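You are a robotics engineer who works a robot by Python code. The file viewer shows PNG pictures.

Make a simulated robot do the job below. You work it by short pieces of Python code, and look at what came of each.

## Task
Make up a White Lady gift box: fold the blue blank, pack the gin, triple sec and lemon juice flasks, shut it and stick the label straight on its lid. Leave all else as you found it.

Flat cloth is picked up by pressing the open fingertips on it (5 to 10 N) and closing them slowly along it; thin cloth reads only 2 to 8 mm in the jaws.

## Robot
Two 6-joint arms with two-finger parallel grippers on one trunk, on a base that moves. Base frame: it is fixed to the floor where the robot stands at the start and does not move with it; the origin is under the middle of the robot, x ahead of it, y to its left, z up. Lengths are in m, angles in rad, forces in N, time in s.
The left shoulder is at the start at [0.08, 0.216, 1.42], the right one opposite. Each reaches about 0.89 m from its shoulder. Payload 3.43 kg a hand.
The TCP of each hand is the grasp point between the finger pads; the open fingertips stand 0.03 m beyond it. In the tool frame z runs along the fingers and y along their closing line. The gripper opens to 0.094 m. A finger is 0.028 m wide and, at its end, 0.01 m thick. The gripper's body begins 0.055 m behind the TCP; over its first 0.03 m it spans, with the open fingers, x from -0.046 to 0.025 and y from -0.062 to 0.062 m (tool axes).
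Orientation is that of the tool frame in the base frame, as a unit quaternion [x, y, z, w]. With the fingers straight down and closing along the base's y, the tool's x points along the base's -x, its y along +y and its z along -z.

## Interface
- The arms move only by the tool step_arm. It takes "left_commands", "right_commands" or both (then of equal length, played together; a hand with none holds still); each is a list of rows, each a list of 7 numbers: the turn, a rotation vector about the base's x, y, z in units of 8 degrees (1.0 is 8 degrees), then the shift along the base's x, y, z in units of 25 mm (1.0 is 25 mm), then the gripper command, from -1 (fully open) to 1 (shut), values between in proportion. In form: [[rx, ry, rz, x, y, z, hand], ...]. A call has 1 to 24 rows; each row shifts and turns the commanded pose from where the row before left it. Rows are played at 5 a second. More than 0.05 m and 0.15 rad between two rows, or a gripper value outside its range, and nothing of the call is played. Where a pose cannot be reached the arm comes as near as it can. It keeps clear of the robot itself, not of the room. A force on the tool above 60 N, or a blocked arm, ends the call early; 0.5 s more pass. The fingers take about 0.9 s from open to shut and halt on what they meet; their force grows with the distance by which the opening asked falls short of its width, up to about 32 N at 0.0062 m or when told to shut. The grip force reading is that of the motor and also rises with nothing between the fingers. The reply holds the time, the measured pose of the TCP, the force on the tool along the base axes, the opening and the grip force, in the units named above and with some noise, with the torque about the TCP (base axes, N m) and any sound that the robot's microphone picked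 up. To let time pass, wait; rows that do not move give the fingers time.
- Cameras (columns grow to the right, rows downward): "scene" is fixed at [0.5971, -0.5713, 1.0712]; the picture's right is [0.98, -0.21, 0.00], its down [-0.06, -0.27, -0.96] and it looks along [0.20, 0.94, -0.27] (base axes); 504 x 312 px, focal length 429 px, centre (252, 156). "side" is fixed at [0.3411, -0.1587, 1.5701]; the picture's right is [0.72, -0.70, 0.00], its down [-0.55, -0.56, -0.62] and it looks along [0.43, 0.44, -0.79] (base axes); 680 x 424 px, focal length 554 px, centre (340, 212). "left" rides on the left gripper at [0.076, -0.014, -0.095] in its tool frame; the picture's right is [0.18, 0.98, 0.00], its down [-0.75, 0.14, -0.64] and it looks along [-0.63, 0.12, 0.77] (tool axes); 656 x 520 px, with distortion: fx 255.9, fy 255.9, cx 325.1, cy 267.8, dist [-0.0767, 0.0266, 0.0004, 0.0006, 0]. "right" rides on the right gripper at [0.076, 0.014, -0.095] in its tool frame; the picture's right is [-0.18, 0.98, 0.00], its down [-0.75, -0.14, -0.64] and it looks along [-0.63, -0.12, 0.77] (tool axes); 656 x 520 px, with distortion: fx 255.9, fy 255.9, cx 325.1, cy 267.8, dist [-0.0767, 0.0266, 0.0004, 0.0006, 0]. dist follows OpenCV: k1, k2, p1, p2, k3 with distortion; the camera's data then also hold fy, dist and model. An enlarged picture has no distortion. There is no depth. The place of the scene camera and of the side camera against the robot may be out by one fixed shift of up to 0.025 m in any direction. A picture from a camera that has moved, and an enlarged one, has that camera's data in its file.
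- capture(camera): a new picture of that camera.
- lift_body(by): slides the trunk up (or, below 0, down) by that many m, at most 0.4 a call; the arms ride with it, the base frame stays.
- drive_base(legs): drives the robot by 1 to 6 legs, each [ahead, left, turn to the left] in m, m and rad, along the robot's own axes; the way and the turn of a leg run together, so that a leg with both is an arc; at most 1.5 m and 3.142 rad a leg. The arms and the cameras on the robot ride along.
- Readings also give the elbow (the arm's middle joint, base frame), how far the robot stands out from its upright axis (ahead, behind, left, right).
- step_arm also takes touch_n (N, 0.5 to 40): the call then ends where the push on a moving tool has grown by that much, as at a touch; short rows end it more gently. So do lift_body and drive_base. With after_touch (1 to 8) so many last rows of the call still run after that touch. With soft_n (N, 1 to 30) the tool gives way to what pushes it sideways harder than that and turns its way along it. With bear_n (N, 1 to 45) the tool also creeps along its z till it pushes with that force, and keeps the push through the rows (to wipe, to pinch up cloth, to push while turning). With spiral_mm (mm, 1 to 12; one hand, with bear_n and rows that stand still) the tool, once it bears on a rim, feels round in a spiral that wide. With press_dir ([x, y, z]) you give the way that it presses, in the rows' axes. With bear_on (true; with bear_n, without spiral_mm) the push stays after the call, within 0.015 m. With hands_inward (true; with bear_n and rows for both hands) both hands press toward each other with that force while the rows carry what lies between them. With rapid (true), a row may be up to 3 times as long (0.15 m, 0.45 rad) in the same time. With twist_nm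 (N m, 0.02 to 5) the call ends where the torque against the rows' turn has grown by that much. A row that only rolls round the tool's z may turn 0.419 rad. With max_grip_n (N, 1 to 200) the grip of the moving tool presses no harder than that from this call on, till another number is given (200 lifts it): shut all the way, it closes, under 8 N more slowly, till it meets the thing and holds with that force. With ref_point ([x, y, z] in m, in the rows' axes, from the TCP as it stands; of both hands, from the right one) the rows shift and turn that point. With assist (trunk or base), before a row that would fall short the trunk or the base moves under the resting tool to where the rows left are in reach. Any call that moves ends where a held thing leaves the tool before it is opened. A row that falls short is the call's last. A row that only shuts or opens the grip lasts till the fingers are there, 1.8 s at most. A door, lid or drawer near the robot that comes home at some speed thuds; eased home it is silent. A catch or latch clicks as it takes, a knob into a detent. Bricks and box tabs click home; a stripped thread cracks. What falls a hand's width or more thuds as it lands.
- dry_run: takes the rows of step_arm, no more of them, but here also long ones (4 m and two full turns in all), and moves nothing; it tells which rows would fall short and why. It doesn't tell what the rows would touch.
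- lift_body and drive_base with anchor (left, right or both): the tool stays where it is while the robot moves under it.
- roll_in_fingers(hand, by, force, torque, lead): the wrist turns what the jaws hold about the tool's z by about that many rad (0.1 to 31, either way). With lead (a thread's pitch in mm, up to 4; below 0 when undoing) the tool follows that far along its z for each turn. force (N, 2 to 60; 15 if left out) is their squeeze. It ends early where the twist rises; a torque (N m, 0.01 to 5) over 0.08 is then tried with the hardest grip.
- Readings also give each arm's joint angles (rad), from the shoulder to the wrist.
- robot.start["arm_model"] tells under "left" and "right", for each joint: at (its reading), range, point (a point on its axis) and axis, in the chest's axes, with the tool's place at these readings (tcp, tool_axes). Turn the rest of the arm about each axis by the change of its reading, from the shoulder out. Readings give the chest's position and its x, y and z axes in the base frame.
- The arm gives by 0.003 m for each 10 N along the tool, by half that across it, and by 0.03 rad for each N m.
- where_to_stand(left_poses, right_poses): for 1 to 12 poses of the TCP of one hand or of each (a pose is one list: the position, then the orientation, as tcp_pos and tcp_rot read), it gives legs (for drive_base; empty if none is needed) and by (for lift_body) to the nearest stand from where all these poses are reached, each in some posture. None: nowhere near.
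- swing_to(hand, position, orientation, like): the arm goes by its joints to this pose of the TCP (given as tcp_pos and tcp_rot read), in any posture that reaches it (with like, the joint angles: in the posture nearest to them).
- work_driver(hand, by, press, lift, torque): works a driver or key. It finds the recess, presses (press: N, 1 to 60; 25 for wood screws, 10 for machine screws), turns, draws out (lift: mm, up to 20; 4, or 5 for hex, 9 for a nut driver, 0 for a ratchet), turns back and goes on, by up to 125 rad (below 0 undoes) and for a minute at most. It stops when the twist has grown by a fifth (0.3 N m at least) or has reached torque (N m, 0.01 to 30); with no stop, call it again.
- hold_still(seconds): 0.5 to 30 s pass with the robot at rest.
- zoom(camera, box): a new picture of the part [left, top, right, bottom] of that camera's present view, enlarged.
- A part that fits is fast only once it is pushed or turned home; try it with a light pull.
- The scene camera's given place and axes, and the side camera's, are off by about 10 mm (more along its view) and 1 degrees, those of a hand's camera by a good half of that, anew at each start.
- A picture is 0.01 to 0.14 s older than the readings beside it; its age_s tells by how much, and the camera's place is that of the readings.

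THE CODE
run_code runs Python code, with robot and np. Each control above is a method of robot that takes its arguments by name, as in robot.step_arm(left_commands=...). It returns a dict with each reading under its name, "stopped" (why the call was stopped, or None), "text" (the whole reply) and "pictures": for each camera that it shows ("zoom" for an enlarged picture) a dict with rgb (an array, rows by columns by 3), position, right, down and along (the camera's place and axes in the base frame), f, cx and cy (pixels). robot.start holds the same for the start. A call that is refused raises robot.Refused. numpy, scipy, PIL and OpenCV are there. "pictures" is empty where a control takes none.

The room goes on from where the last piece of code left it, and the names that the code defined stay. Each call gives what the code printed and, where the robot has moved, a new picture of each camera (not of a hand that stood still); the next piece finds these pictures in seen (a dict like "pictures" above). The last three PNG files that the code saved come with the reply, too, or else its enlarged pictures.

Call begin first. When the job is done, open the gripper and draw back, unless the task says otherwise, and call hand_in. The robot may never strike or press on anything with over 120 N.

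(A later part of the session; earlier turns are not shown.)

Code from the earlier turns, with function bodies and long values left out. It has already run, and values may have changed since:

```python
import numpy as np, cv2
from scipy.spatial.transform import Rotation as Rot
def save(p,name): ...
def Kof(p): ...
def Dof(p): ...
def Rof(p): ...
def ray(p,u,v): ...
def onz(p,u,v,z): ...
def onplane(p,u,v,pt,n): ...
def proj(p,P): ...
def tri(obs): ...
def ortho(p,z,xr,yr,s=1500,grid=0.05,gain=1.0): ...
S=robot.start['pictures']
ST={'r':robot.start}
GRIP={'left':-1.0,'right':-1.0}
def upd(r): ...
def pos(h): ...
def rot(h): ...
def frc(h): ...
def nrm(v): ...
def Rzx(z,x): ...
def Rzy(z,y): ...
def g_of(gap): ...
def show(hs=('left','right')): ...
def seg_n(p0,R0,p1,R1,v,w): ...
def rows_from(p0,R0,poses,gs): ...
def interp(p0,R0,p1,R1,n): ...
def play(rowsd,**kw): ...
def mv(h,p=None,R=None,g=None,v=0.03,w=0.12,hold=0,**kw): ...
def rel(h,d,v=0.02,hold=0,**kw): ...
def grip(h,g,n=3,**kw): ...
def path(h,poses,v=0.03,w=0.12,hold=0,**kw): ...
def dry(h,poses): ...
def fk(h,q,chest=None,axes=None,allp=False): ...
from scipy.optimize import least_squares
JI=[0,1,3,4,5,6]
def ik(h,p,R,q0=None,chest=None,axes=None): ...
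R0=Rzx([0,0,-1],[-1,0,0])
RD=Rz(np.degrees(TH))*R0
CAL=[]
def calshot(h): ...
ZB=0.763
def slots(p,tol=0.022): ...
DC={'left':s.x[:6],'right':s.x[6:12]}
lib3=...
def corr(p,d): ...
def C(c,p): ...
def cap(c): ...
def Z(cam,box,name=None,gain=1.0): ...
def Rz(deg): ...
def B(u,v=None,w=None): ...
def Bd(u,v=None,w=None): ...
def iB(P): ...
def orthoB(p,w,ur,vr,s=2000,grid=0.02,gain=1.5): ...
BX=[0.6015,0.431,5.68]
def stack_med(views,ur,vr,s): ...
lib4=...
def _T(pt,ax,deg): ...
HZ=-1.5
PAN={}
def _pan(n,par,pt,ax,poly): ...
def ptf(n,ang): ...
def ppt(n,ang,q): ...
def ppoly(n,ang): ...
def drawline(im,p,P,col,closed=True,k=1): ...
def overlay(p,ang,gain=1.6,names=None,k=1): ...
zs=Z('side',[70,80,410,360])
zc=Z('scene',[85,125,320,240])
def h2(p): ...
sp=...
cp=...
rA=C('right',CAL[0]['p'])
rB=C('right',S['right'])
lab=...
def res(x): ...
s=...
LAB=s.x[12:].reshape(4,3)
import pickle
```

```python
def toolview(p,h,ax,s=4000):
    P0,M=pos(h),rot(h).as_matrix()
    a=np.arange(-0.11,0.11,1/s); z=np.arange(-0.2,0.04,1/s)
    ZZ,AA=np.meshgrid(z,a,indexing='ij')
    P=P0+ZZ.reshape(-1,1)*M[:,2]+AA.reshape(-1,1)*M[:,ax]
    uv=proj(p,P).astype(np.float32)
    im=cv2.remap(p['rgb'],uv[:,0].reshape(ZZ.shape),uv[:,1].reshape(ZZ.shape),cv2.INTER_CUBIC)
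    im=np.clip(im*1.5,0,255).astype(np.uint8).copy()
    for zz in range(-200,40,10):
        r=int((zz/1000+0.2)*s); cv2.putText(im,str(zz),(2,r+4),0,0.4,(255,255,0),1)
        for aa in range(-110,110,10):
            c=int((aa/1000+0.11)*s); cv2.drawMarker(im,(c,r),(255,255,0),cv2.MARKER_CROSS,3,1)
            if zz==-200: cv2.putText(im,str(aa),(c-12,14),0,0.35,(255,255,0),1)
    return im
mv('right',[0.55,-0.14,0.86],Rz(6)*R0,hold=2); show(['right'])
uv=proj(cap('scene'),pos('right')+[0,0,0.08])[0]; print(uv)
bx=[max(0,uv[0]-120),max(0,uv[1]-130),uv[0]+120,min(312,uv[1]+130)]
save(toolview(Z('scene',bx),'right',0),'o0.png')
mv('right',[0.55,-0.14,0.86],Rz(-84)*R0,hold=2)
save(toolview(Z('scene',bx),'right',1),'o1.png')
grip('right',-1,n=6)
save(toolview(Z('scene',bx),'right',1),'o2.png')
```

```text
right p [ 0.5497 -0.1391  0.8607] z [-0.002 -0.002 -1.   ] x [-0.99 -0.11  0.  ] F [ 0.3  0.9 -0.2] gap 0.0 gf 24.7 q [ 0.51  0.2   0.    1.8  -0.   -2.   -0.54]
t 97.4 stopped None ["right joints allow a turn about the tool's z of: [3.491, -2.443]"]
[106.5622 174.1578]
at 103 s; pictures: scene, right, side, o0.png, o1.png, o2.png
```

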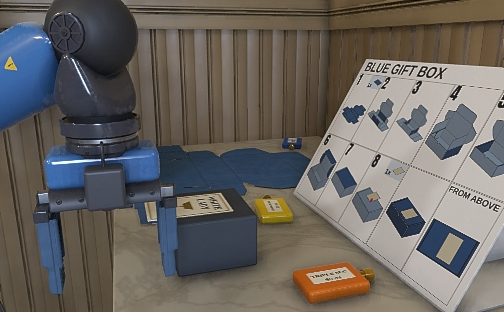

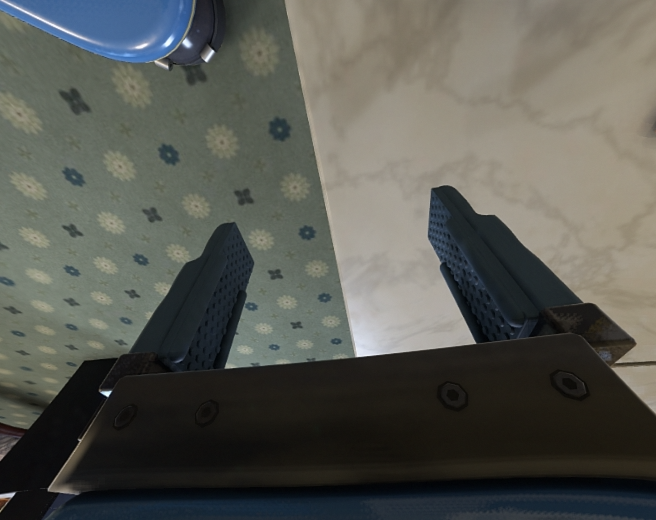

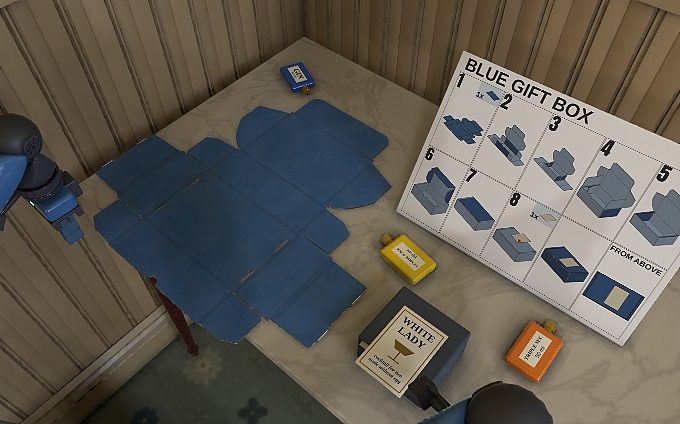

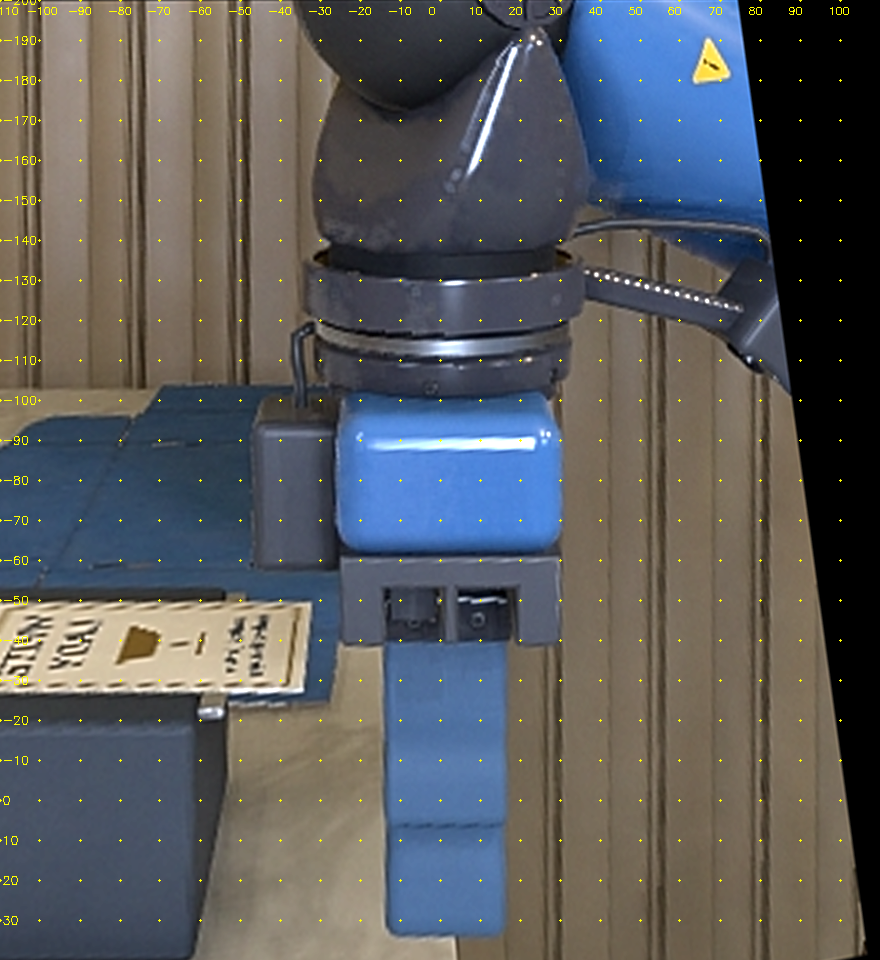

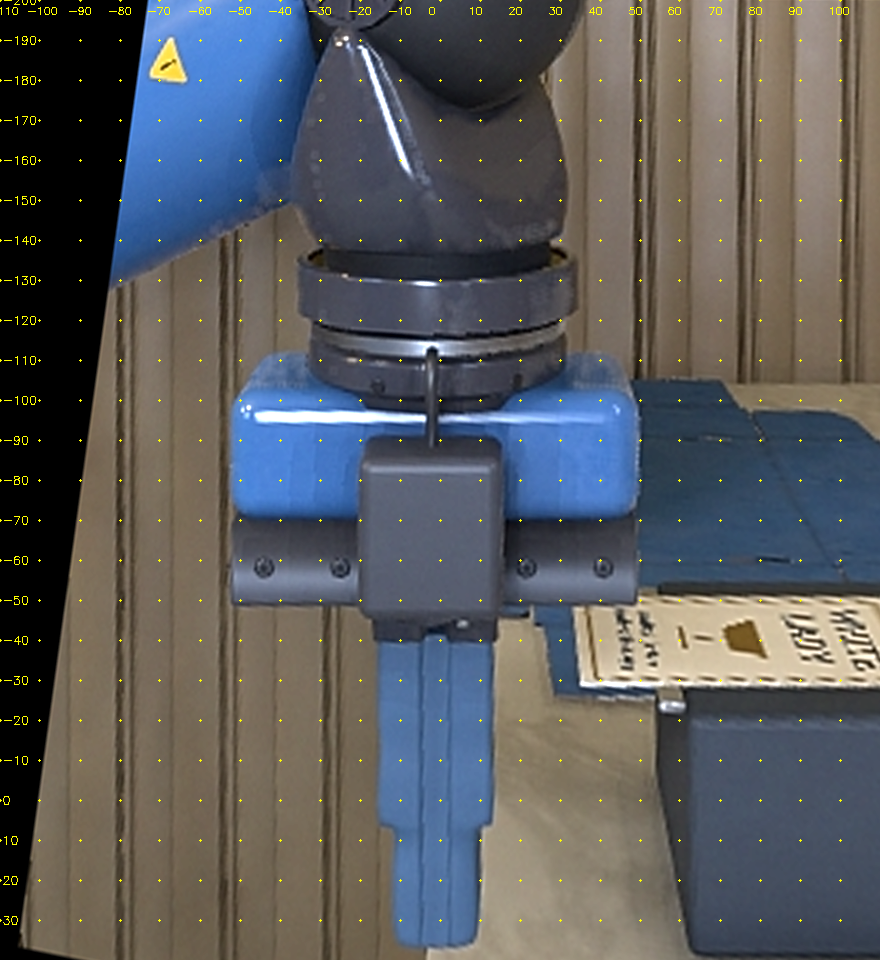

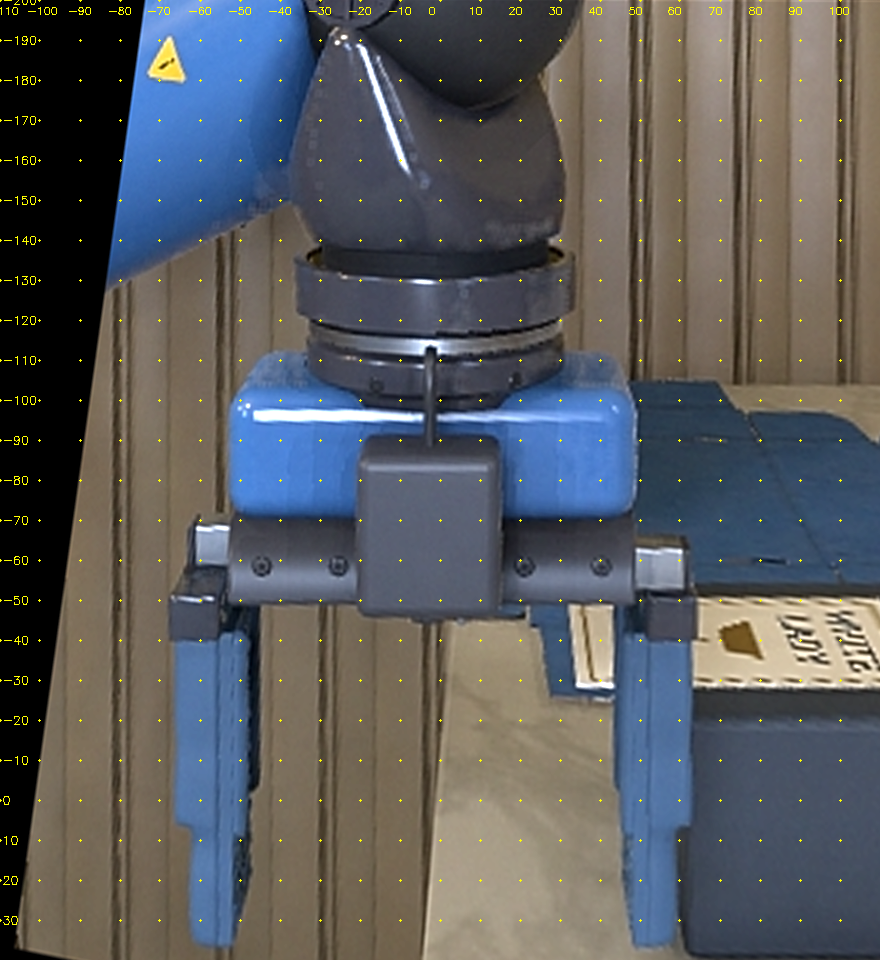

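```python
lib5=r'''
TB=[0.6015,0.431,5.68]   # table frame = blank's first place
def iT(P): return Rz(-TB[2]).apply(np.array(P,float)-np.array([TB[0],TB[1],ZB]))
def Tt(u,v=None,w=None):
    a=np.array([u,v,w],float) if v is not None else np.array(u,float)
    return Rz(TB[2]).apply(a)+np.array([TB[0],TB[1],ZB])
def _box(x,y,z,d=5):
    g=[np.linspace(a,b,max(2,int(np.ceil((b-a)/d))+1)) for a,b in (x,y,z)]
    P=np.stack(np.meshgrid(*g,indexing='ij'),-1).reshape(-1,3)
    m=np.zeros(len(P),bool)
    for i,(a,b) in enumerate((x,y,z)): m|=np.isclose(P[:,i],a)|np.isclose(P[:,i],b)
    return P[m]/1000
def gparts(h,gap):
    g=gap*500; s=-14 if h=='left' else 14
    fing=np.vstack([_box((-14,14),(g,g+10),(2,30),3),_box((-14,14),(-g-10,-g),(2,30),3),_box((-14,14),(g,g+14),(-55,2),4),_box((-14,14),(-g-14,-g),(-55,2),4)])
    body=np.vstack([_box((-25,25),(-49,49),(-110,-55),6),_box((-46,-25),(-17,17),(-100,-55),6)])
    a=np.linspace(0,2*np.pi,24,endpoint=False)
    wr=np.array([[r*np.cos(t),r*np.sin(t),z] for z,r in [(-112,33),(-122,33),(-135,33),(-150,35),(-165,35),(-180,42),(-195,48),(-205,50),(-220,46),(-235,38),(-248,20)] for t in a])/1000
    cam=np.vstack([_box((64,102),(s-18,s+18),(-132,-88),6),_box((33,70),(s-8,s+8),(-135,-118),6)])
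    return dict(fing=fing,body=body,wrist=wr,cam=cam)
def sdbox(P,lo,hi):
    lo=np.array(lo,float);hi=np.array(hi,float)
    q=np.maximum(lo-P,P-hi); return np.linalg.norm(np.maximum(q,0),axis=1)+np.minimum(q.max(1),0)
ENV={'table':((-0.114,-0.95,-0.028),(0.52,0.280,-0.003)),'apron':((-0.085,-0.95,-0.11),(0.5,0.25,-0.028)),'wall':((-2,0.312,-1),(2,1,2)),'back':((0.55,-2,-1),(2,2,2)),
 'disp':((-0.045,-0.47,-0.003),(0.085,-0.345,0.076)),'label':((-0.07,-0.43,0.072),(0.05,-0.35,0.078)),
 'lemon':((0.12,-0.345,-0.003),(0.19,-0.24,0.02)),'orange':((0.095,-0.575,-0.003),(0.205,-0.515,0.02)),'gin':((0.34,0.11,-0.003),(0.43,0.225,0.02))}
def sdboard(Q):
    n=nrm([-0.80,0,0.60]); t=np.array([0.60,0,0.80]); o=np.array([0.228,0,-0.003]); D=Q-o
    return sdbox(np.stack([D@t,Q[:,1],D@n],1),(0,-0.65,-0.1),(0.31,-0.215,0.003))
def sdpoly(X,poly):
    d=np.full(len(X),9.); ins=np.zeros(len(X),bool)
    for i in range(len(poly)):
        a,b=poly[i],poly[(i+1)%len(poly)]; e=b-a
        t=np.clip((X-a)@e/(e@e),0,1); d=np.minimum(d,np.linalg.norm(X-a-t[:,None]*e,axis=1))
        if abs(e[1])>1e-12: ins^=((a[1]>X[:,1])!=(b[1]>X[:,1]))&(X[:,0]<a[0]+(X[:,1]-a[1])*e[0]/e[1])
    return np.where(ins,-d,d)
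def sdpanel(Q,n,ang):
    M=ptf(n,ang); L=(Q-M[:3,3])@M[:3,:3]
    a=sdpoly(L[:,:2],PAN[n][3][:,:2]); b=np.abs(L[:,2]+0.0015)-0.0015
    return np.hypot(np.maximum(a,0),np.maximum(b,0))+np.minimum(np.maximum(a,b),0)
def armpts(h,q):
    p,M,pts=fk(h,q,allp=True); sh,el,wr=pts[1],pts[3],pts[5]
    return np.vstack([np.linspace(sh,el,10),np.linspace(el,wr,12)])
from scipy.spatial import cKDTree
def clear(h,p,R,ang,gap=0.0,q=None,other=None,thr=0.012):
    out={}; G={k:R.apply(v)+p for k,v in gparts(h,gap).items()}; rad={k:0 for k in G}
    if q is not None: G['arm']=armpts(h,q); rad['arm']=0.055
    for k,P in G.items():
        Q=iT(P)
        for n,(lo,hi) in ENV.items(): out[k+':'+n]=sdbox(Q,lo,hi).min()-rad[k]
        out[k+':board']=sdboard(Q).min()-rad[k]
        if ang is not None:
            Q=iB(P)
            for n in PAN: out[k+':'+n]=sdpanel(Q,n,ang).min()-rad[k]
    if other is not None:
        oh,op,oR,og,oq=other; O=np.vstack([oR.apply(v)+op for v in gparts(oh,og).values()]); t=cKDTree(O); t2=cKDTree(armpts(oh,oq))
        for k,P in G.items():
            out[k+':ohand']=t.query(P)[0].min()-rad[k]-0.01; out[k+':oarm']=t2.query(P)[0].min()-rad[k]-0.06
    return {k:int(round(v*1000)) for k,v in out.items() if v<thr}
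def other_now(h):
    o='right' if h=='left' else 'left'
    return (o,pos(o),rot(o),ST['r'][o+'_finger_gap'],ST['r'][o+'_joint angles'])
def check(h,poses,angs=None,gap=0.0,other='now',q0=None,thr=0.010,sub=1,quiet=False):
    q=ST['r'][h+'_joint angles'] if q0 is None else q0
    if isinstance(other,str): other=other_now(h)
    prev=(pos(h),rot(h)) if q0 is None else None
    for i,(p,R) in enumerate(poses):
        p=np.array(p,float)
        if prev is not None:
            for pp,RR in interp(prev[0],prev[1],p,R,seg_n(prev[0],prev[1],p,R,0.06,0.3)):
                q,e=ik(h,pp,RR,q)
                if e>0.002 and not quiet: print('   way',i,'err %.3f'%e,q.round(2))
        q,e=ik(h,p,R,q); prev=(p,R)
        a=angs[i] if isinstance(angs,list) else angs
        if not quiet: print(i,'B',(iB(p)*1000).round(0),'err %.3f'%e,q[JI].round(2),clear(h,p,R,a,gap,q,other,thr))
    return q
def RB(z,x=None,y=None):
    return Rzx(Bd(z),Bd(x)) if x is not None else Rzy(Bd(z),Bd(y))
def at(Pmm,R,tmm=(0,0,30)):
    return (B(np.array(Pmm,float)/1000)-R.apply(np.array(tmm,float)/1000),R)
def tip(h,tmm=(0,0,30)): return iB(pos(h)+rot(h).apply(np.array(tmm,float)/1000))*1000
def sd(d): return np.sin(np.radians(d))
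def cd(d): return np.cos(np.radians(d))
def fB(h): return Rz(-BX[2]).apply(frc(h))
def views(ang,bs=(70,20,430,360),bc=(80,60,320,240),k=2,names=None):
    a=Z('side',bs); b=Z('scene',bc)
    save(overlay(a,ang,k=k,names=names),'o0.png'); save(overlay(b,ang,k=k,names=names),'o1.png'); return a,b
'''
open('lib5.py','w').write(lib5); exec(lib5)
RV=RB([0,0,-1],[-1,0,0])
hold=at([0,-75,0],RV)
qh=check('right',[at([-100,-350,130],RV),at([0,-75,80],RV),hold],{})
RL=RB([sd(45),0,-cd(45)],[-1,0,0])
def Fpath(phi,v=45,R=RL,tilt=45,d=15):
    e=np.array([-cd(phi),0,sd(phi)]); n=np.array([-sd(phi),0,-cd(phi)]); H=np.array([-77,v,-1.5])
    if phi<90-tilt: c=H+77*e+1.5*n+d*np.array([sd(tilt),0,-cd(tilt)])
    else: c=H+(77-d)*e+1.5*n
    return at(c,R,(-14,0,30))
ps=[at([-200,100,30],RL),at([-190,45,-20],RL,(-14,0,30)),at([-143,45,-20],RL,(-14,0,30))]+[Fpath(f) for f in (0,20,45,70,90,110,125)]
check('left',ps,[{},{},{}]+[{'F':f} for f in (0,20,45,70,90,110,125)],other=('right',*hold,0,qh))
```

```text
way 0 err 0.007 [ 0.43  0.15  0.    1.88  0.   -2.01  0.85]
   way 0 err 0.015 [ 0.35  0.11  0.    1.96  0.   -2.01  0.68]
   way 0 err 0.021 [ 0.26  0.07  0.    2.02  0.   -2.01  0.51]
   way 0 err 0.028 [ 0.16  0.05  0.    2.07  0.   -2.01  0.34]
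   way 0 err 0.034 [ 0.06  0.03  0.    2.11  0.   -2.01  0.18]
   way 0 err 0.039 [-0.04  0.03  0.    2.14 -0.   -2.01  0.02]
0 B [-100. -350.  160.] err 0.039 [-0.04  0.03  2.14 -0.   -2.01  0.02] {}
   way 1 err 0.031 [-0.18  0.11  0.    2.03 -0.   -2.01  0.16]
   way 1 err 0.021 [-0.3   0.21  0.    1.88 -0.   -2.01  0.28]
   way 1 err 0.007 [-0.4   0.33  0.    1.71 -0.   -2.01  0.38]
1 B [  0. -75. 110.] err 0.000 [-0.57  0.56  1.28 -0.   -1.84  0.55] {}
2 B [  0. -75.  30.] err 0.000 [-0.57  0.56  1.04 -0.   -1.59  0.55] {'fing:table': 3, 'fing:base': 0}
0 B [-221.  100.   51.] err 0.000 [ 0.3  -0.76  2.23  0.29 -0.73 -0.42] {}
1 B [-221.   45.   -9.] err 0.000 [-0.31 -0.7   2.02 -0.42 -0.6   0.6 ] {}
2 B [-174.   45.   -9.] err 0.000 [-0.2  -0.58  1.97 -0.27 -0.63  0.37] {'fing:F': 4}
3 B [-175.   45.   -2.] err 0.000 [-0.2  -0.59  1.99 -0.26 -0.65  0.37] {'fing:F': 1}
4 B [-170.   45.   24.] err 0.000 [-0.2  -0.59  2.08 -0.23 -0.73  0.33] {'fing:F': 0}
5 B [-153.   45.   53.] err 0.000 [-0.17 -0.56  2.15 -0.18 -0.83  0.26] {'fing:F': 0}
6 B [-131.   45.   68.] err 0.000 [-0.15 -0.49  2.17 -0.15 -0.9   0.21] {'fing:F': 0}
7 B [-110.   45.   72.] err 0.000 [-0.13 -0.43  2.14 -0.13 -0.94  0.19] {'fing:F': 0}
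8 B [-88.  45.  69.] err 0.000 [-0.12 -0.37  2.09 -0.12 -0.94  0.17] {'fing:F': 0}
9 B [-74.  45.  61.] err 0.000 [-0.11 -0.33  2.04 -0.11 -0.93  0.16] {'fing:F': 0}
at 103 s; pictures: none, as the robot has not moved
```

```python
def RT(t,yaw=0): return RB([sd(t)*cd(yaw),sd(t)*sd(yaw),-cd(t)],[-cd(yaw)*cd(t),-sd(yaw)*cd(t),-sd(t)])
GRIP['right']=1.0
pr=[(np.array([0.55,-0.14,0.88]),Rz(-84)*RT(0)),at([-100,-550,130],RT(30)),at([-80,-350,140],RT(30)),at([0,-75,70],RT(5)),at([0,-75,6],RV)]
pr[0]=(np.array([0.55,-0.14,0.87]),Rot.from_rotvec(Bd(0,-np.radians(15),0))*rot('right'))
check('right',pr,{})
path('right',pr,hold=1); show(['right'])
def press(h,f=10,**kw):
    r=rel(h,rot(h).apply([0,0,0.02]),v=0.002,touch_n=3)
    r=play({h:[[0,0,0,0,0,0,GRIP[h]]]*5},bear_n=f,bear_on=True,**kw); return r
press('right',10); show(['right'])
path('left',ps[:3],hold=2); show()
print(tip('right'),tip('left',(-14,0,30)))
```

```text
0 B [-108. -563.  107.] err 0.000 [ 0.58  0.08  1.96  0.16 -1.82  1.01] {}
1 B [-115. -550.  156.] err 0.000 [ 0.65 -0.03  2.18  0.32 -1.72 -0.55] {}
2 B [ -95. -350.  166.] err 0.000 [-0.04 -0.14  2.33 -0.01 -1.67  0.02] {}
3 B [ -3. -75. 100.] err 0.000 [-0.59  0.5   1.34 -0.05 -1.77  0.56] {}
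4 B [  0. -75.  36.] err 0.000 [-0.57  0.55  1.06 -0.   -1.61  0.55] {'fing:table': 9, 'fing:base': 6}
right p [0.6074 0.3555 0.7995] z [ 0.004  0.    -1.   ] x [-0.99 -0.1  -0.  ] F [-0.4 -0.1 -0.3] gap 0.0 gf 23.5 q [-0.56  0.55  0.    1.08  0.   -1.62  0.55]
t 111.7 stopped None ["right joints allow a turn about the tool's z of: [2.443, -3.491]"]
STOP: stopped in row 5 (right hand): the force on the tool changed by as much as was asked; the commanded pose now lies on the row's line, as far along as the tool got
right p [0.6086 0.3555 0.7937] z [ 0.004  0.    -1.   ] x [-0.99 -0.1  -0.  ] F [-0.1 -2.4  9.4] gap 0.0 gf 23.2 q [-0.56  0.55  0.    1.05 -0.   -1.59  0.54]
t 114.3 stopped None ["right joints allow a turn about the tool's z of: [2.443, -3.491]"]
left p [0.3876 0.546  0.8083] z [ 0.349  0.034 -0.936] x [-0.93 -0.09 -0.35] F [-0.5 -0.5 -0.2] gap 0.0 gf 25.1 q [ 0.34 -0.46  0.    2.23  0.12 -1.42 -0.33]
right p [0.6086 0.3555 0.7937] z [ 0.004  0.    -1.   ] x [-0.99 -0.1  -0.  ] F [ 1.2 -1.8 10. ] gap 0.0 gf 23.5 q [-0.56  0.55  0.    1.04 -0.   -1.59  0.54]
t 115.7 stopped None ["left hand out of reach, approached as far as the arm can: row 4 (row 4: the arm would meet the robot's body; short by 0.009 m and 0.087 rad)", "left joints allow a turn about the tool's z of: [2.618, -3.316]"]
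[ -0.2875 -75.8379   0.7002] [-177.8357  135.4709   22.116 ]
at 116 s; pictures: scene, right, left, side
```

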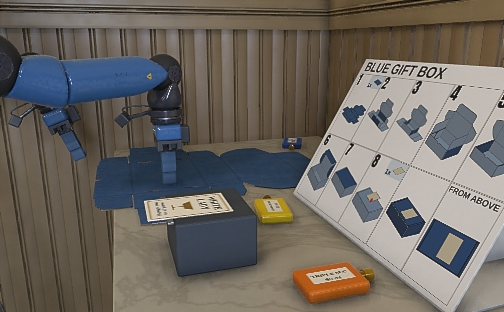

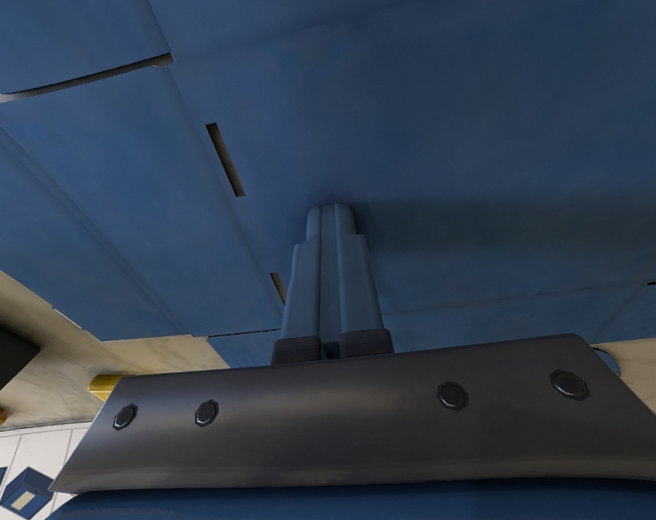

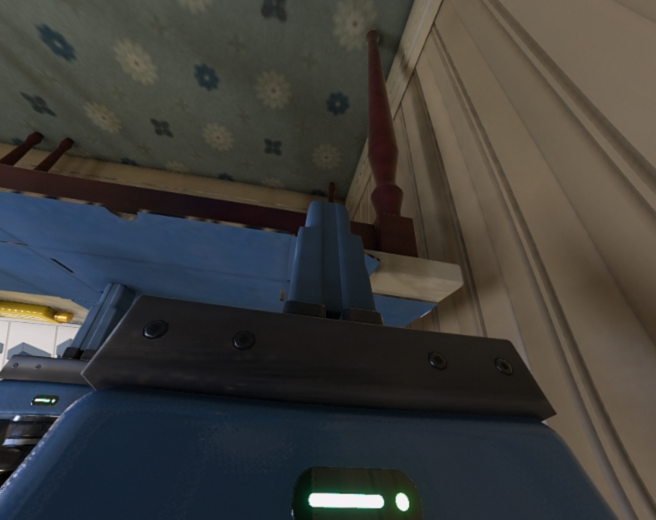

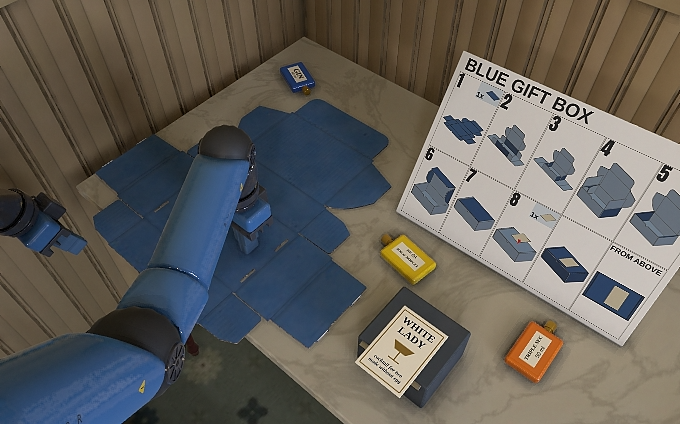

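```python
def dense(h,poses,v=0.03,w=0.14):
    a,A=pos(h),rot(h); ps=[]
    for p,R in poses:
        p=np.array(p,float); ps+=interp(a,A,p,R,seg_n(a,A,p,R,v,w)); a,A=p,R
    return ps
for tilt in (45,35,28):
    RLt=RT(tilt)
    ps=[at([-185,45,25],RT(20)),at([-180,45,-15],RLt,(-14,0,30)),at([-143,45,-22],RLt,(-14,0,30))]+[Fpath(f,R=RLt,tilt=tilt) for f in (0,20,45,70,90,110,125)]
    print(tilt); dry('left',ps)
```

```text
45
every row is in reach
35
every row is in reach
28
every row is in reach
at 116 s; pictures: scene, side
```

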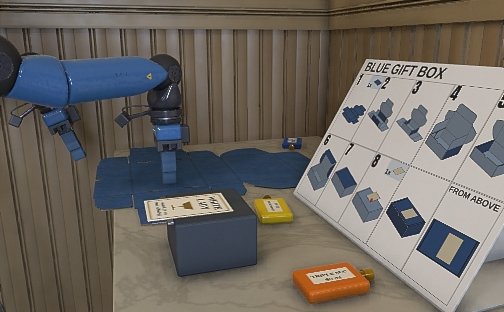

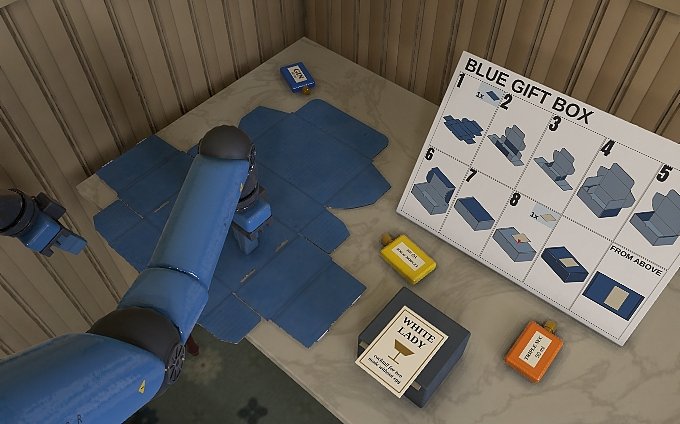

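```python
def short(r): return r['stopped'] or ('out of reach' in r['text'])
def go(h,poses,**kw):
    r=path(h,poses,**kw)
    if short(r):
        show([h]); raise RuntimeError('short')
    return r
RL=RT(45)
go('left',[at([-185,45,25],RT(20)),at([-180,45,-15],RL,(-14,0,30)),at([-143,45,-22],RL,(-14,0,30))],hold=3); print(tip('left',(-14,0,30)),fB('left'))
for f in (0,8,16,25,35,45):
    go('left',[Fpath(f)],v=0.005,hold=3); print(f,tip('left',(-14,0,30)).round(1),fB('left').round(1),fB('right').round(1))
views({'F':45});
```

```text
[-142.0144   45.6739  -22.8299] [-0.6366 -0.3387 -0.2   ]
0 [-143.9   45.8  -14.7] [ 0.3  0.5 -0.5] [-0.5 -2.7 11.1]
8 [-142.4   44.4   -2.3] [-1.8  1.5 -1.8] [-0.2 -3.4 10.9]
16 [-141.5   45.     6.9] [-0.8 -0.1 -4.2] [ 0.4 -1.4 10.3]
25 [-137.4   46.6   19.7] [-1.9  1.6 -2.5] [0.9 0.  9.7]
35 [-131.6   44.1   30.6] [-3.3  1.3 -3.1] [ 1.  -0.1  9.7]
45 [-121.    43.    40.4] [-2.3  1.2 -1.9] [1.5 1.2 9.4]
at 126 s; pictures: scene, left, side, o0.png, o1.png
```

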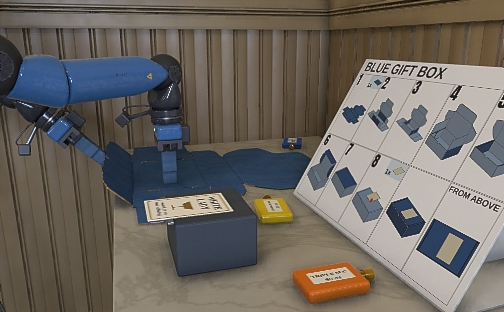

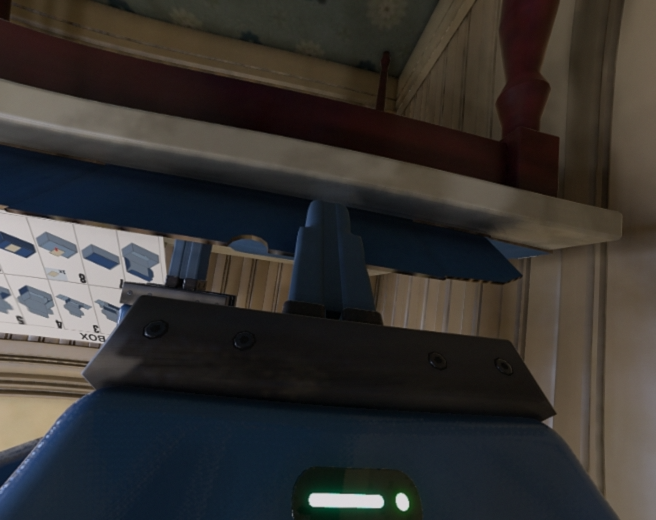

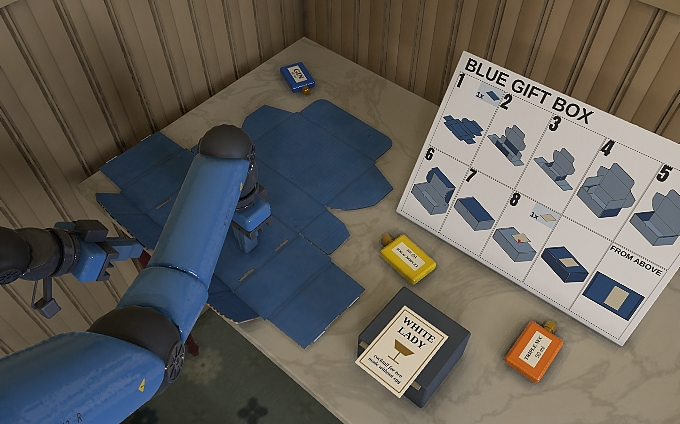

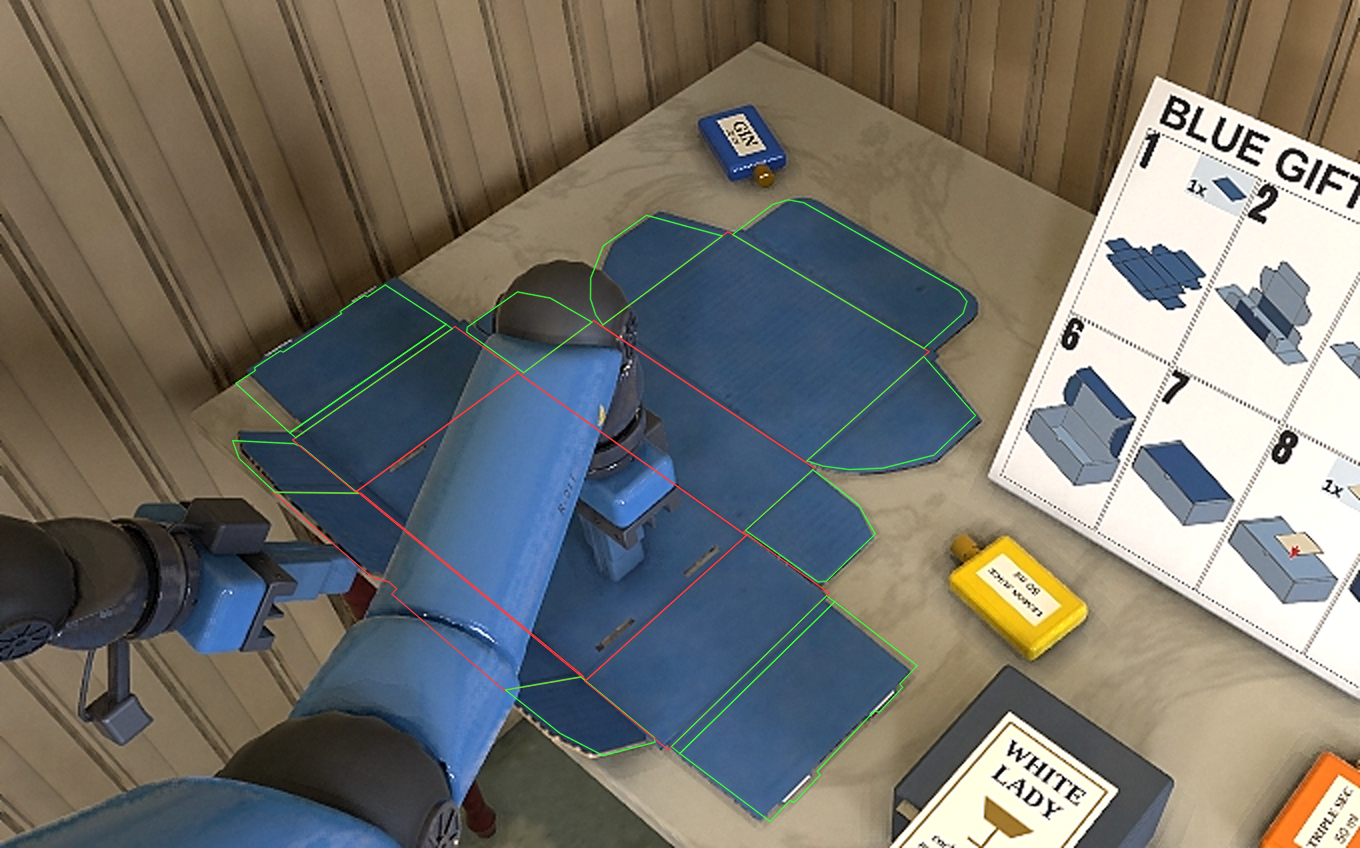

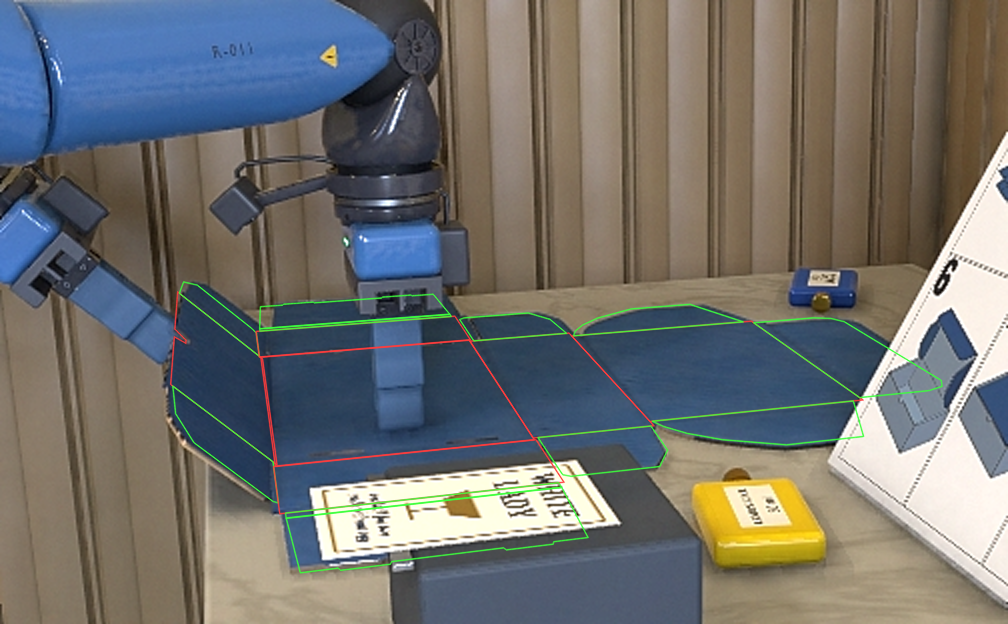

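```python
go('left',[at([-160,45,25],RL,(-14,0,30)),at([-175,45,5],RL,(-14,0,30))],v=0.008,hold=2)
rel('right',[0,0,0.015],hold=1)
GRIP['right']=-1
go('right',[at([15,-35,12],RV)],hold=5)
press('right',15); show(['right']); print(ST['r']['right_ft_torque'])
a,b=views({'F':25})
```

```text
STOP: stopped in row 8 (right hand): the force on the tool changed by as much as was asked; the commanded pose now lies on the row's line, as far along as the tool got
right p [0.6211 0.397  0.7933] z [ 0.002 -0.002 -1.   ] x [-0.99 -0.1  -0.  ] F [-3.  -2.6 15. ] gap 0.0935 gf 0.0 q [-0.61  0.7   0.    0.78  0.   -1.48  0.59]
t 134.0 stopped None ["right joints allow a turn about the tool's z of: [2.269, -3.491]"]
[-0.04, 0.09, 0.01]
at 134 s; pictures: scene, right, left, side, o0.png, o1.png
```

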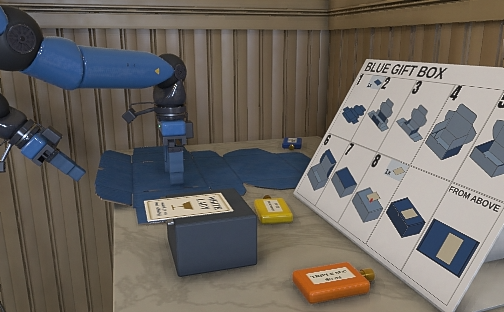

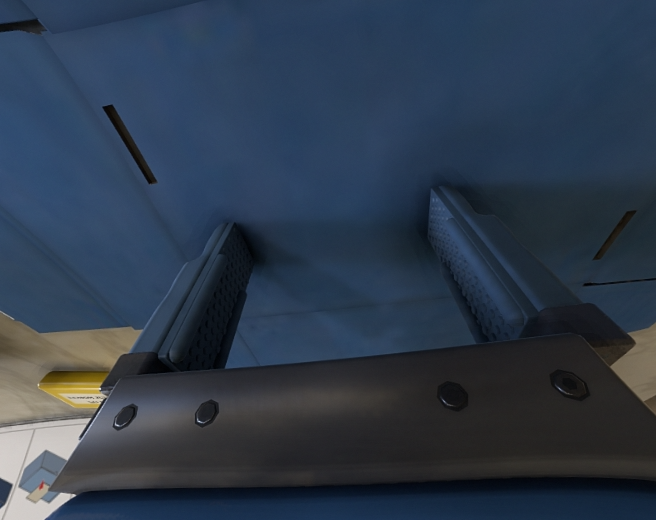

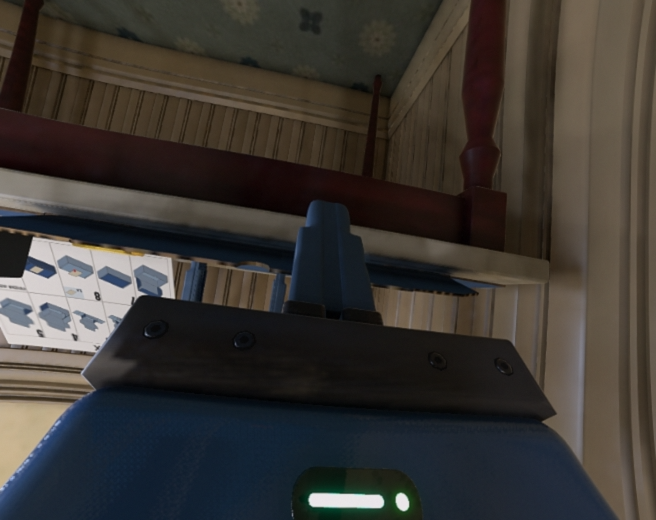

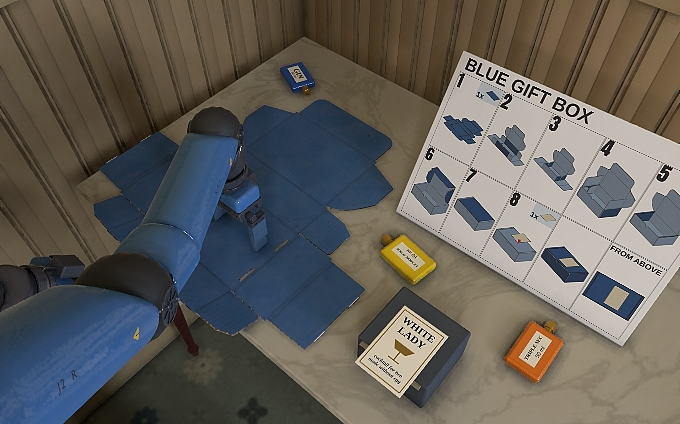

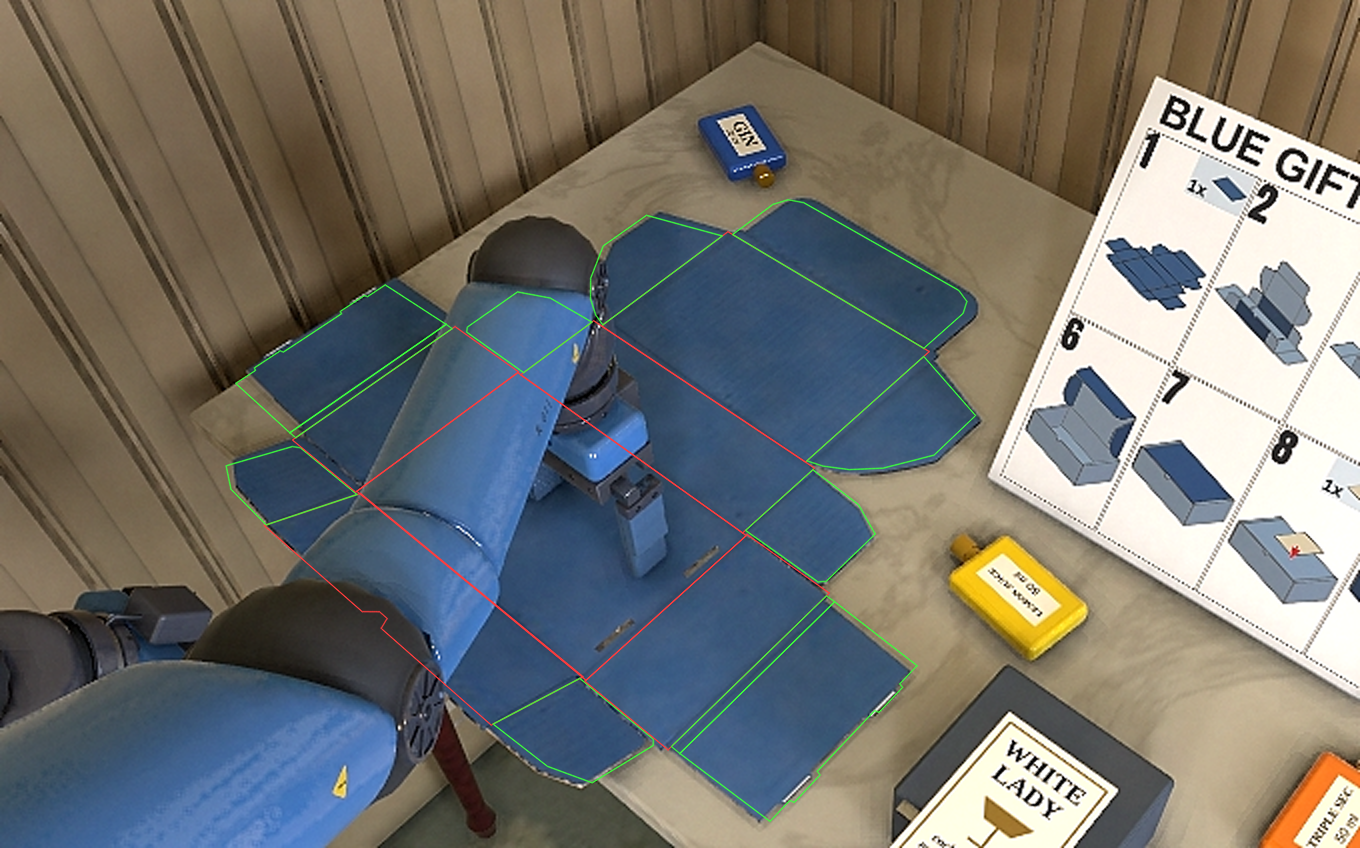

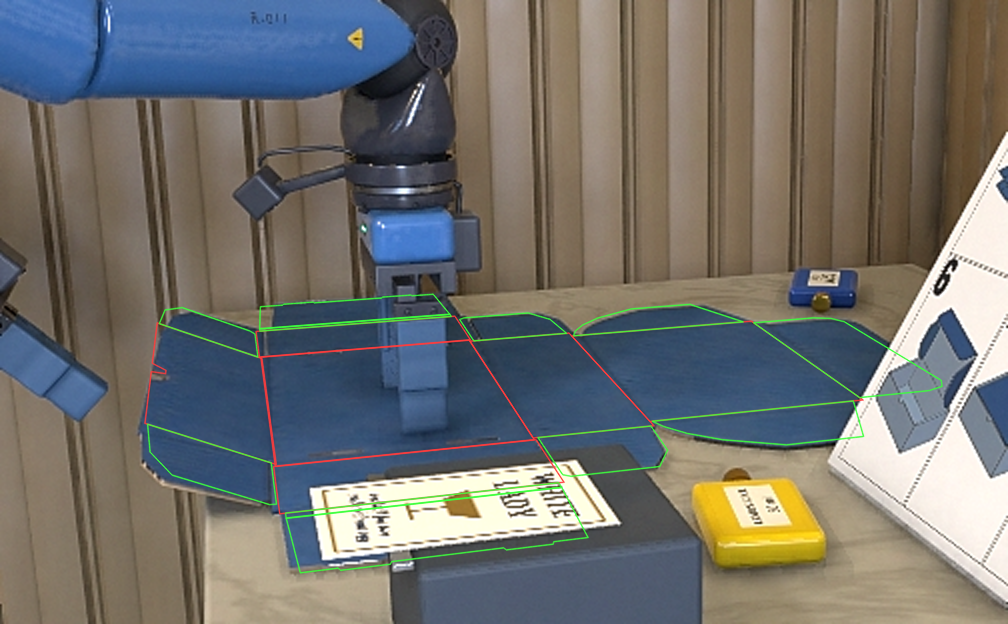

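```python
lib6=r'''
def fit(obs,ang,free=(),box=True,k=2):
    """obs: (pic,panel,(u,v) mm,(px,py) in k-times picture)"""
    global BX
    b0=list(BX)
    def setx(x):
        a=dict(ang)
        if box: BX[0],BX[1],BX[2]=x[0]/1000,x[1]/1000,x[2]
        for i,n in enumerate(free): a[n]=x[3+i]
        return a
    def f(x):
        a=setx(x); o=[]
        for p,n,uv,px in obs:
            q=[uv[0]/1000,uv[1]/1000,(uv[2]/1000 if len(uv)>2 else 0)]
            o+=list(proj(p,B(ppt(n,a,q)))[0]-(np.array(px,float)-(k-1)/2)/k)
        return np.r_[o,1e-3*(x-x0)]
    x0=np.r_[b0[0]*1000,b0[1]*1000,b0[2],[ang.get(n,0) for n in free]]
    s=least_squares(f,x0,loss='soft_l1'); a=setx(s.x)
    print('BX',np.round(BX,4),'in table',(iT([BX[0],BX[1],ZB])*1000).round(1),{n:round(float(a[n]),1) for n in free},'res',np.abs(s.fun[:2*len(obs)]).reshape(-1,2).max(1).round(1))
    return a
def short(r): return bool(r['stopped']) or ('out of reach' in r['text'])
def play(rowsd,**kw):
    n=len(next(iter(rowsd.values())))
    for i in range(0,n,24):
        a={h+'_commands':rw[i:i+24] for h,rw in rowsd.items()}
        r=upd(robot.step_arm(**a,**kw))
        if short(r):
            print('STOP:',(r['stopped'] or [l for l in r['text'].split('\n') if 'out of reach' in l][0])[:150]); break
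    return r
def go(h,poses,**kw):
    r=path(h,poses,**kw)
    if short(r):
        show([h]); raise RuntimeError('short')
    return r
def RT(t,yaw=0): return RB([sd(t)*cd(yaw),sd(t)*sd(yaw),-cd(t)],[-cd(yaw)*cd(t),-sd(yaw)*cd(t),-sd(t)])
def press(h,f=10,d=0.025,**kw):
    r=rel(h,rot(h).apply([0,0,d]),v=0.002,touch_n=3)
    if not r['stopped']: raise RuntimeError('no touch')
    return play({h:[[0,0,0,0,0,0,GRIP[h]]]*5},bear_n=f,bear_on=True,**kw)
'''
open('lib6.py','w').write(lib6); exec(lib6)
ANG=fit([(a,'IL',(72,281),(400,276)),(a,'IL',(-72,281),(246,372)),(a,'IR',(-72,-281),(762,821)),(a,'IR',(72,-281),(912,668)),(a,'wR',(272,-178),(981,419)),(a,'wL',(272,178),(660,212)),(a,'base',(-41,-115),(615,635)),(a,'base',(41,-115),(702,561)),
 (b,'F',(-154,-118.5),(141,434)),(b,'eFL',(-137,191),(186,312))],{'F':22},free=['F'])
RV=RT(0); RL=RT(45)
ps=[Fpath(f,v=28,R=RL) for f in (12,20,30,45,60,75,90,100,110)]
check('left',ps,[{'F':max(f,22)} for f in (12,20,30,45,60,75,90,100,110)])
dry('left',ps);
```

```text
BX [0.6055 0.4333 4.0262] in table [4.2 1.9 0. ] {'F': 18.2} res [1.5 0.2 0.9 0.6 0.3 0.7 0.4 0.7 0.2 3.1]
0 B [-173.   28.   14.] err 0.000 [-0.24 -0.57  2.04 -0.25 -0.71  0.35] {}
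1 B [-170.   28.   24.] err 0.000 [-0.23 -0.57  2.07 -0.23 -0.74  0.33] {'fing:F': 3}
2 B [-165.   28.   36.] err 0.000 [-0.22 -0.56  2.11 -0.21 -0.79  0.31] {'fing:F': 0}
3 B [-153.   28.   53.] err 0.000 [-0.21 -0.53  2.14 -0.19 -0.85  0.27] {'fing:F': 0}
4 B [-140.   28.   63.] err 0.000 [-0.19 -0.5   2.16 -0.17 -0.89  0.24] {'fing:F': 0}
5 B [-126.   28.   69.] err 0.000 [-0.18 -0.46  2.15 -0.15 -0.93  0.21] {'fing:F': 0}
6 B [-110.   28.   72.] err 0.000 [-0.17 -0.41  2.13 -0.14 -0.95  0.19] {'fing:F': 0}
7 B [-99.  28.  71.] err 0.000 [-0.16 -0.38  2.11 -0.13 -0.96  0.18] {'fing:F': 0}
8 B [-88.  28.  69.] err 0.000 [-0.15 -0.35  2.08 -0.12 -0.96  0.17] {'fing:F': 0, 'body:ohand': 10}
every row is in reach
at 134 s; pictures: scene, side
```

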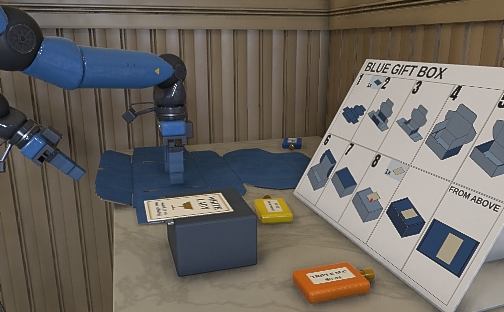

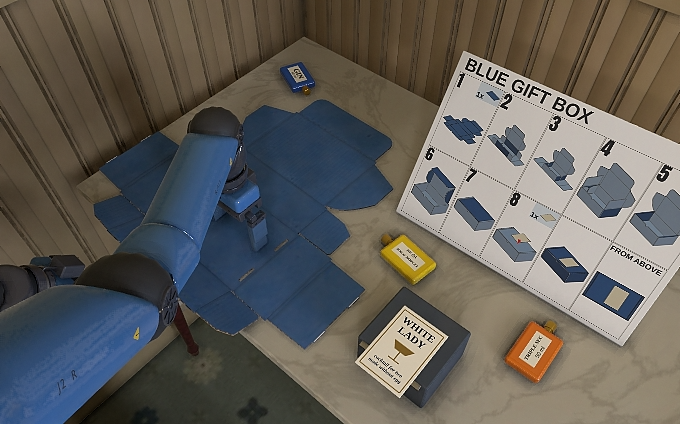

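```python
for f in (12,20,30,45,60,75,90,100,110):
    go('left',[Fpath(f,v=30,R=RL)],v=0.006,hold=3); print(f,tip('left',(-14,0,30)).round(1),fB('left').round(1),fB('right').round(1))
z=Z('scene',(80,60,320,240)); save(overlay(z,{'F':110},k=2),'o2.png')
go('left',[Fpath(f,v=30,R=RL) for f in (95,80,65)],v=0.006,hold=5)
a,b=views({'F':88})
```

```text
12 [-141.2   31.1    2. ] [ 0.2 -0.9 -0.2] [-2.3 -1.8 15. ]
20 [-139.2   29.4   11.6] [-0.6 -0.4  0.4] [-1.8 -1.6 14.4]
30 [-135.6   30.3   26.1] [-1. -1. -1.] [-2.4 -1.2 14.3]
45 [-122.2   31.8   41.1] [-3.6  0.6 -1.7] [-3.1 -0.7 15. ]
60 [-108.6   28.5   51.5] [-3.4  0.2 -2.4] [ 0.1 -1.8 15.3]
75 [-94.3  30.1  59.1] [-4.2  0.1 -1.3] [ 1.1 -0.6 15.3]
90 [-78.   29.7  58.9] [-3.5  0.1 -0.2] [ 1.8 -1.3 15.6]
100 [-67.6  29.1  61.1] [-3.9  0.1 -1.4] [ 1.3 -0.9 14.7]
110 [-57.7  30.6  58.7] [-2.7 -0.7  1.6] [ 1.6 -0.9 14.2]
at 150 s; pictures: scene, left, side, o2.png, o0.png, o1.png
```

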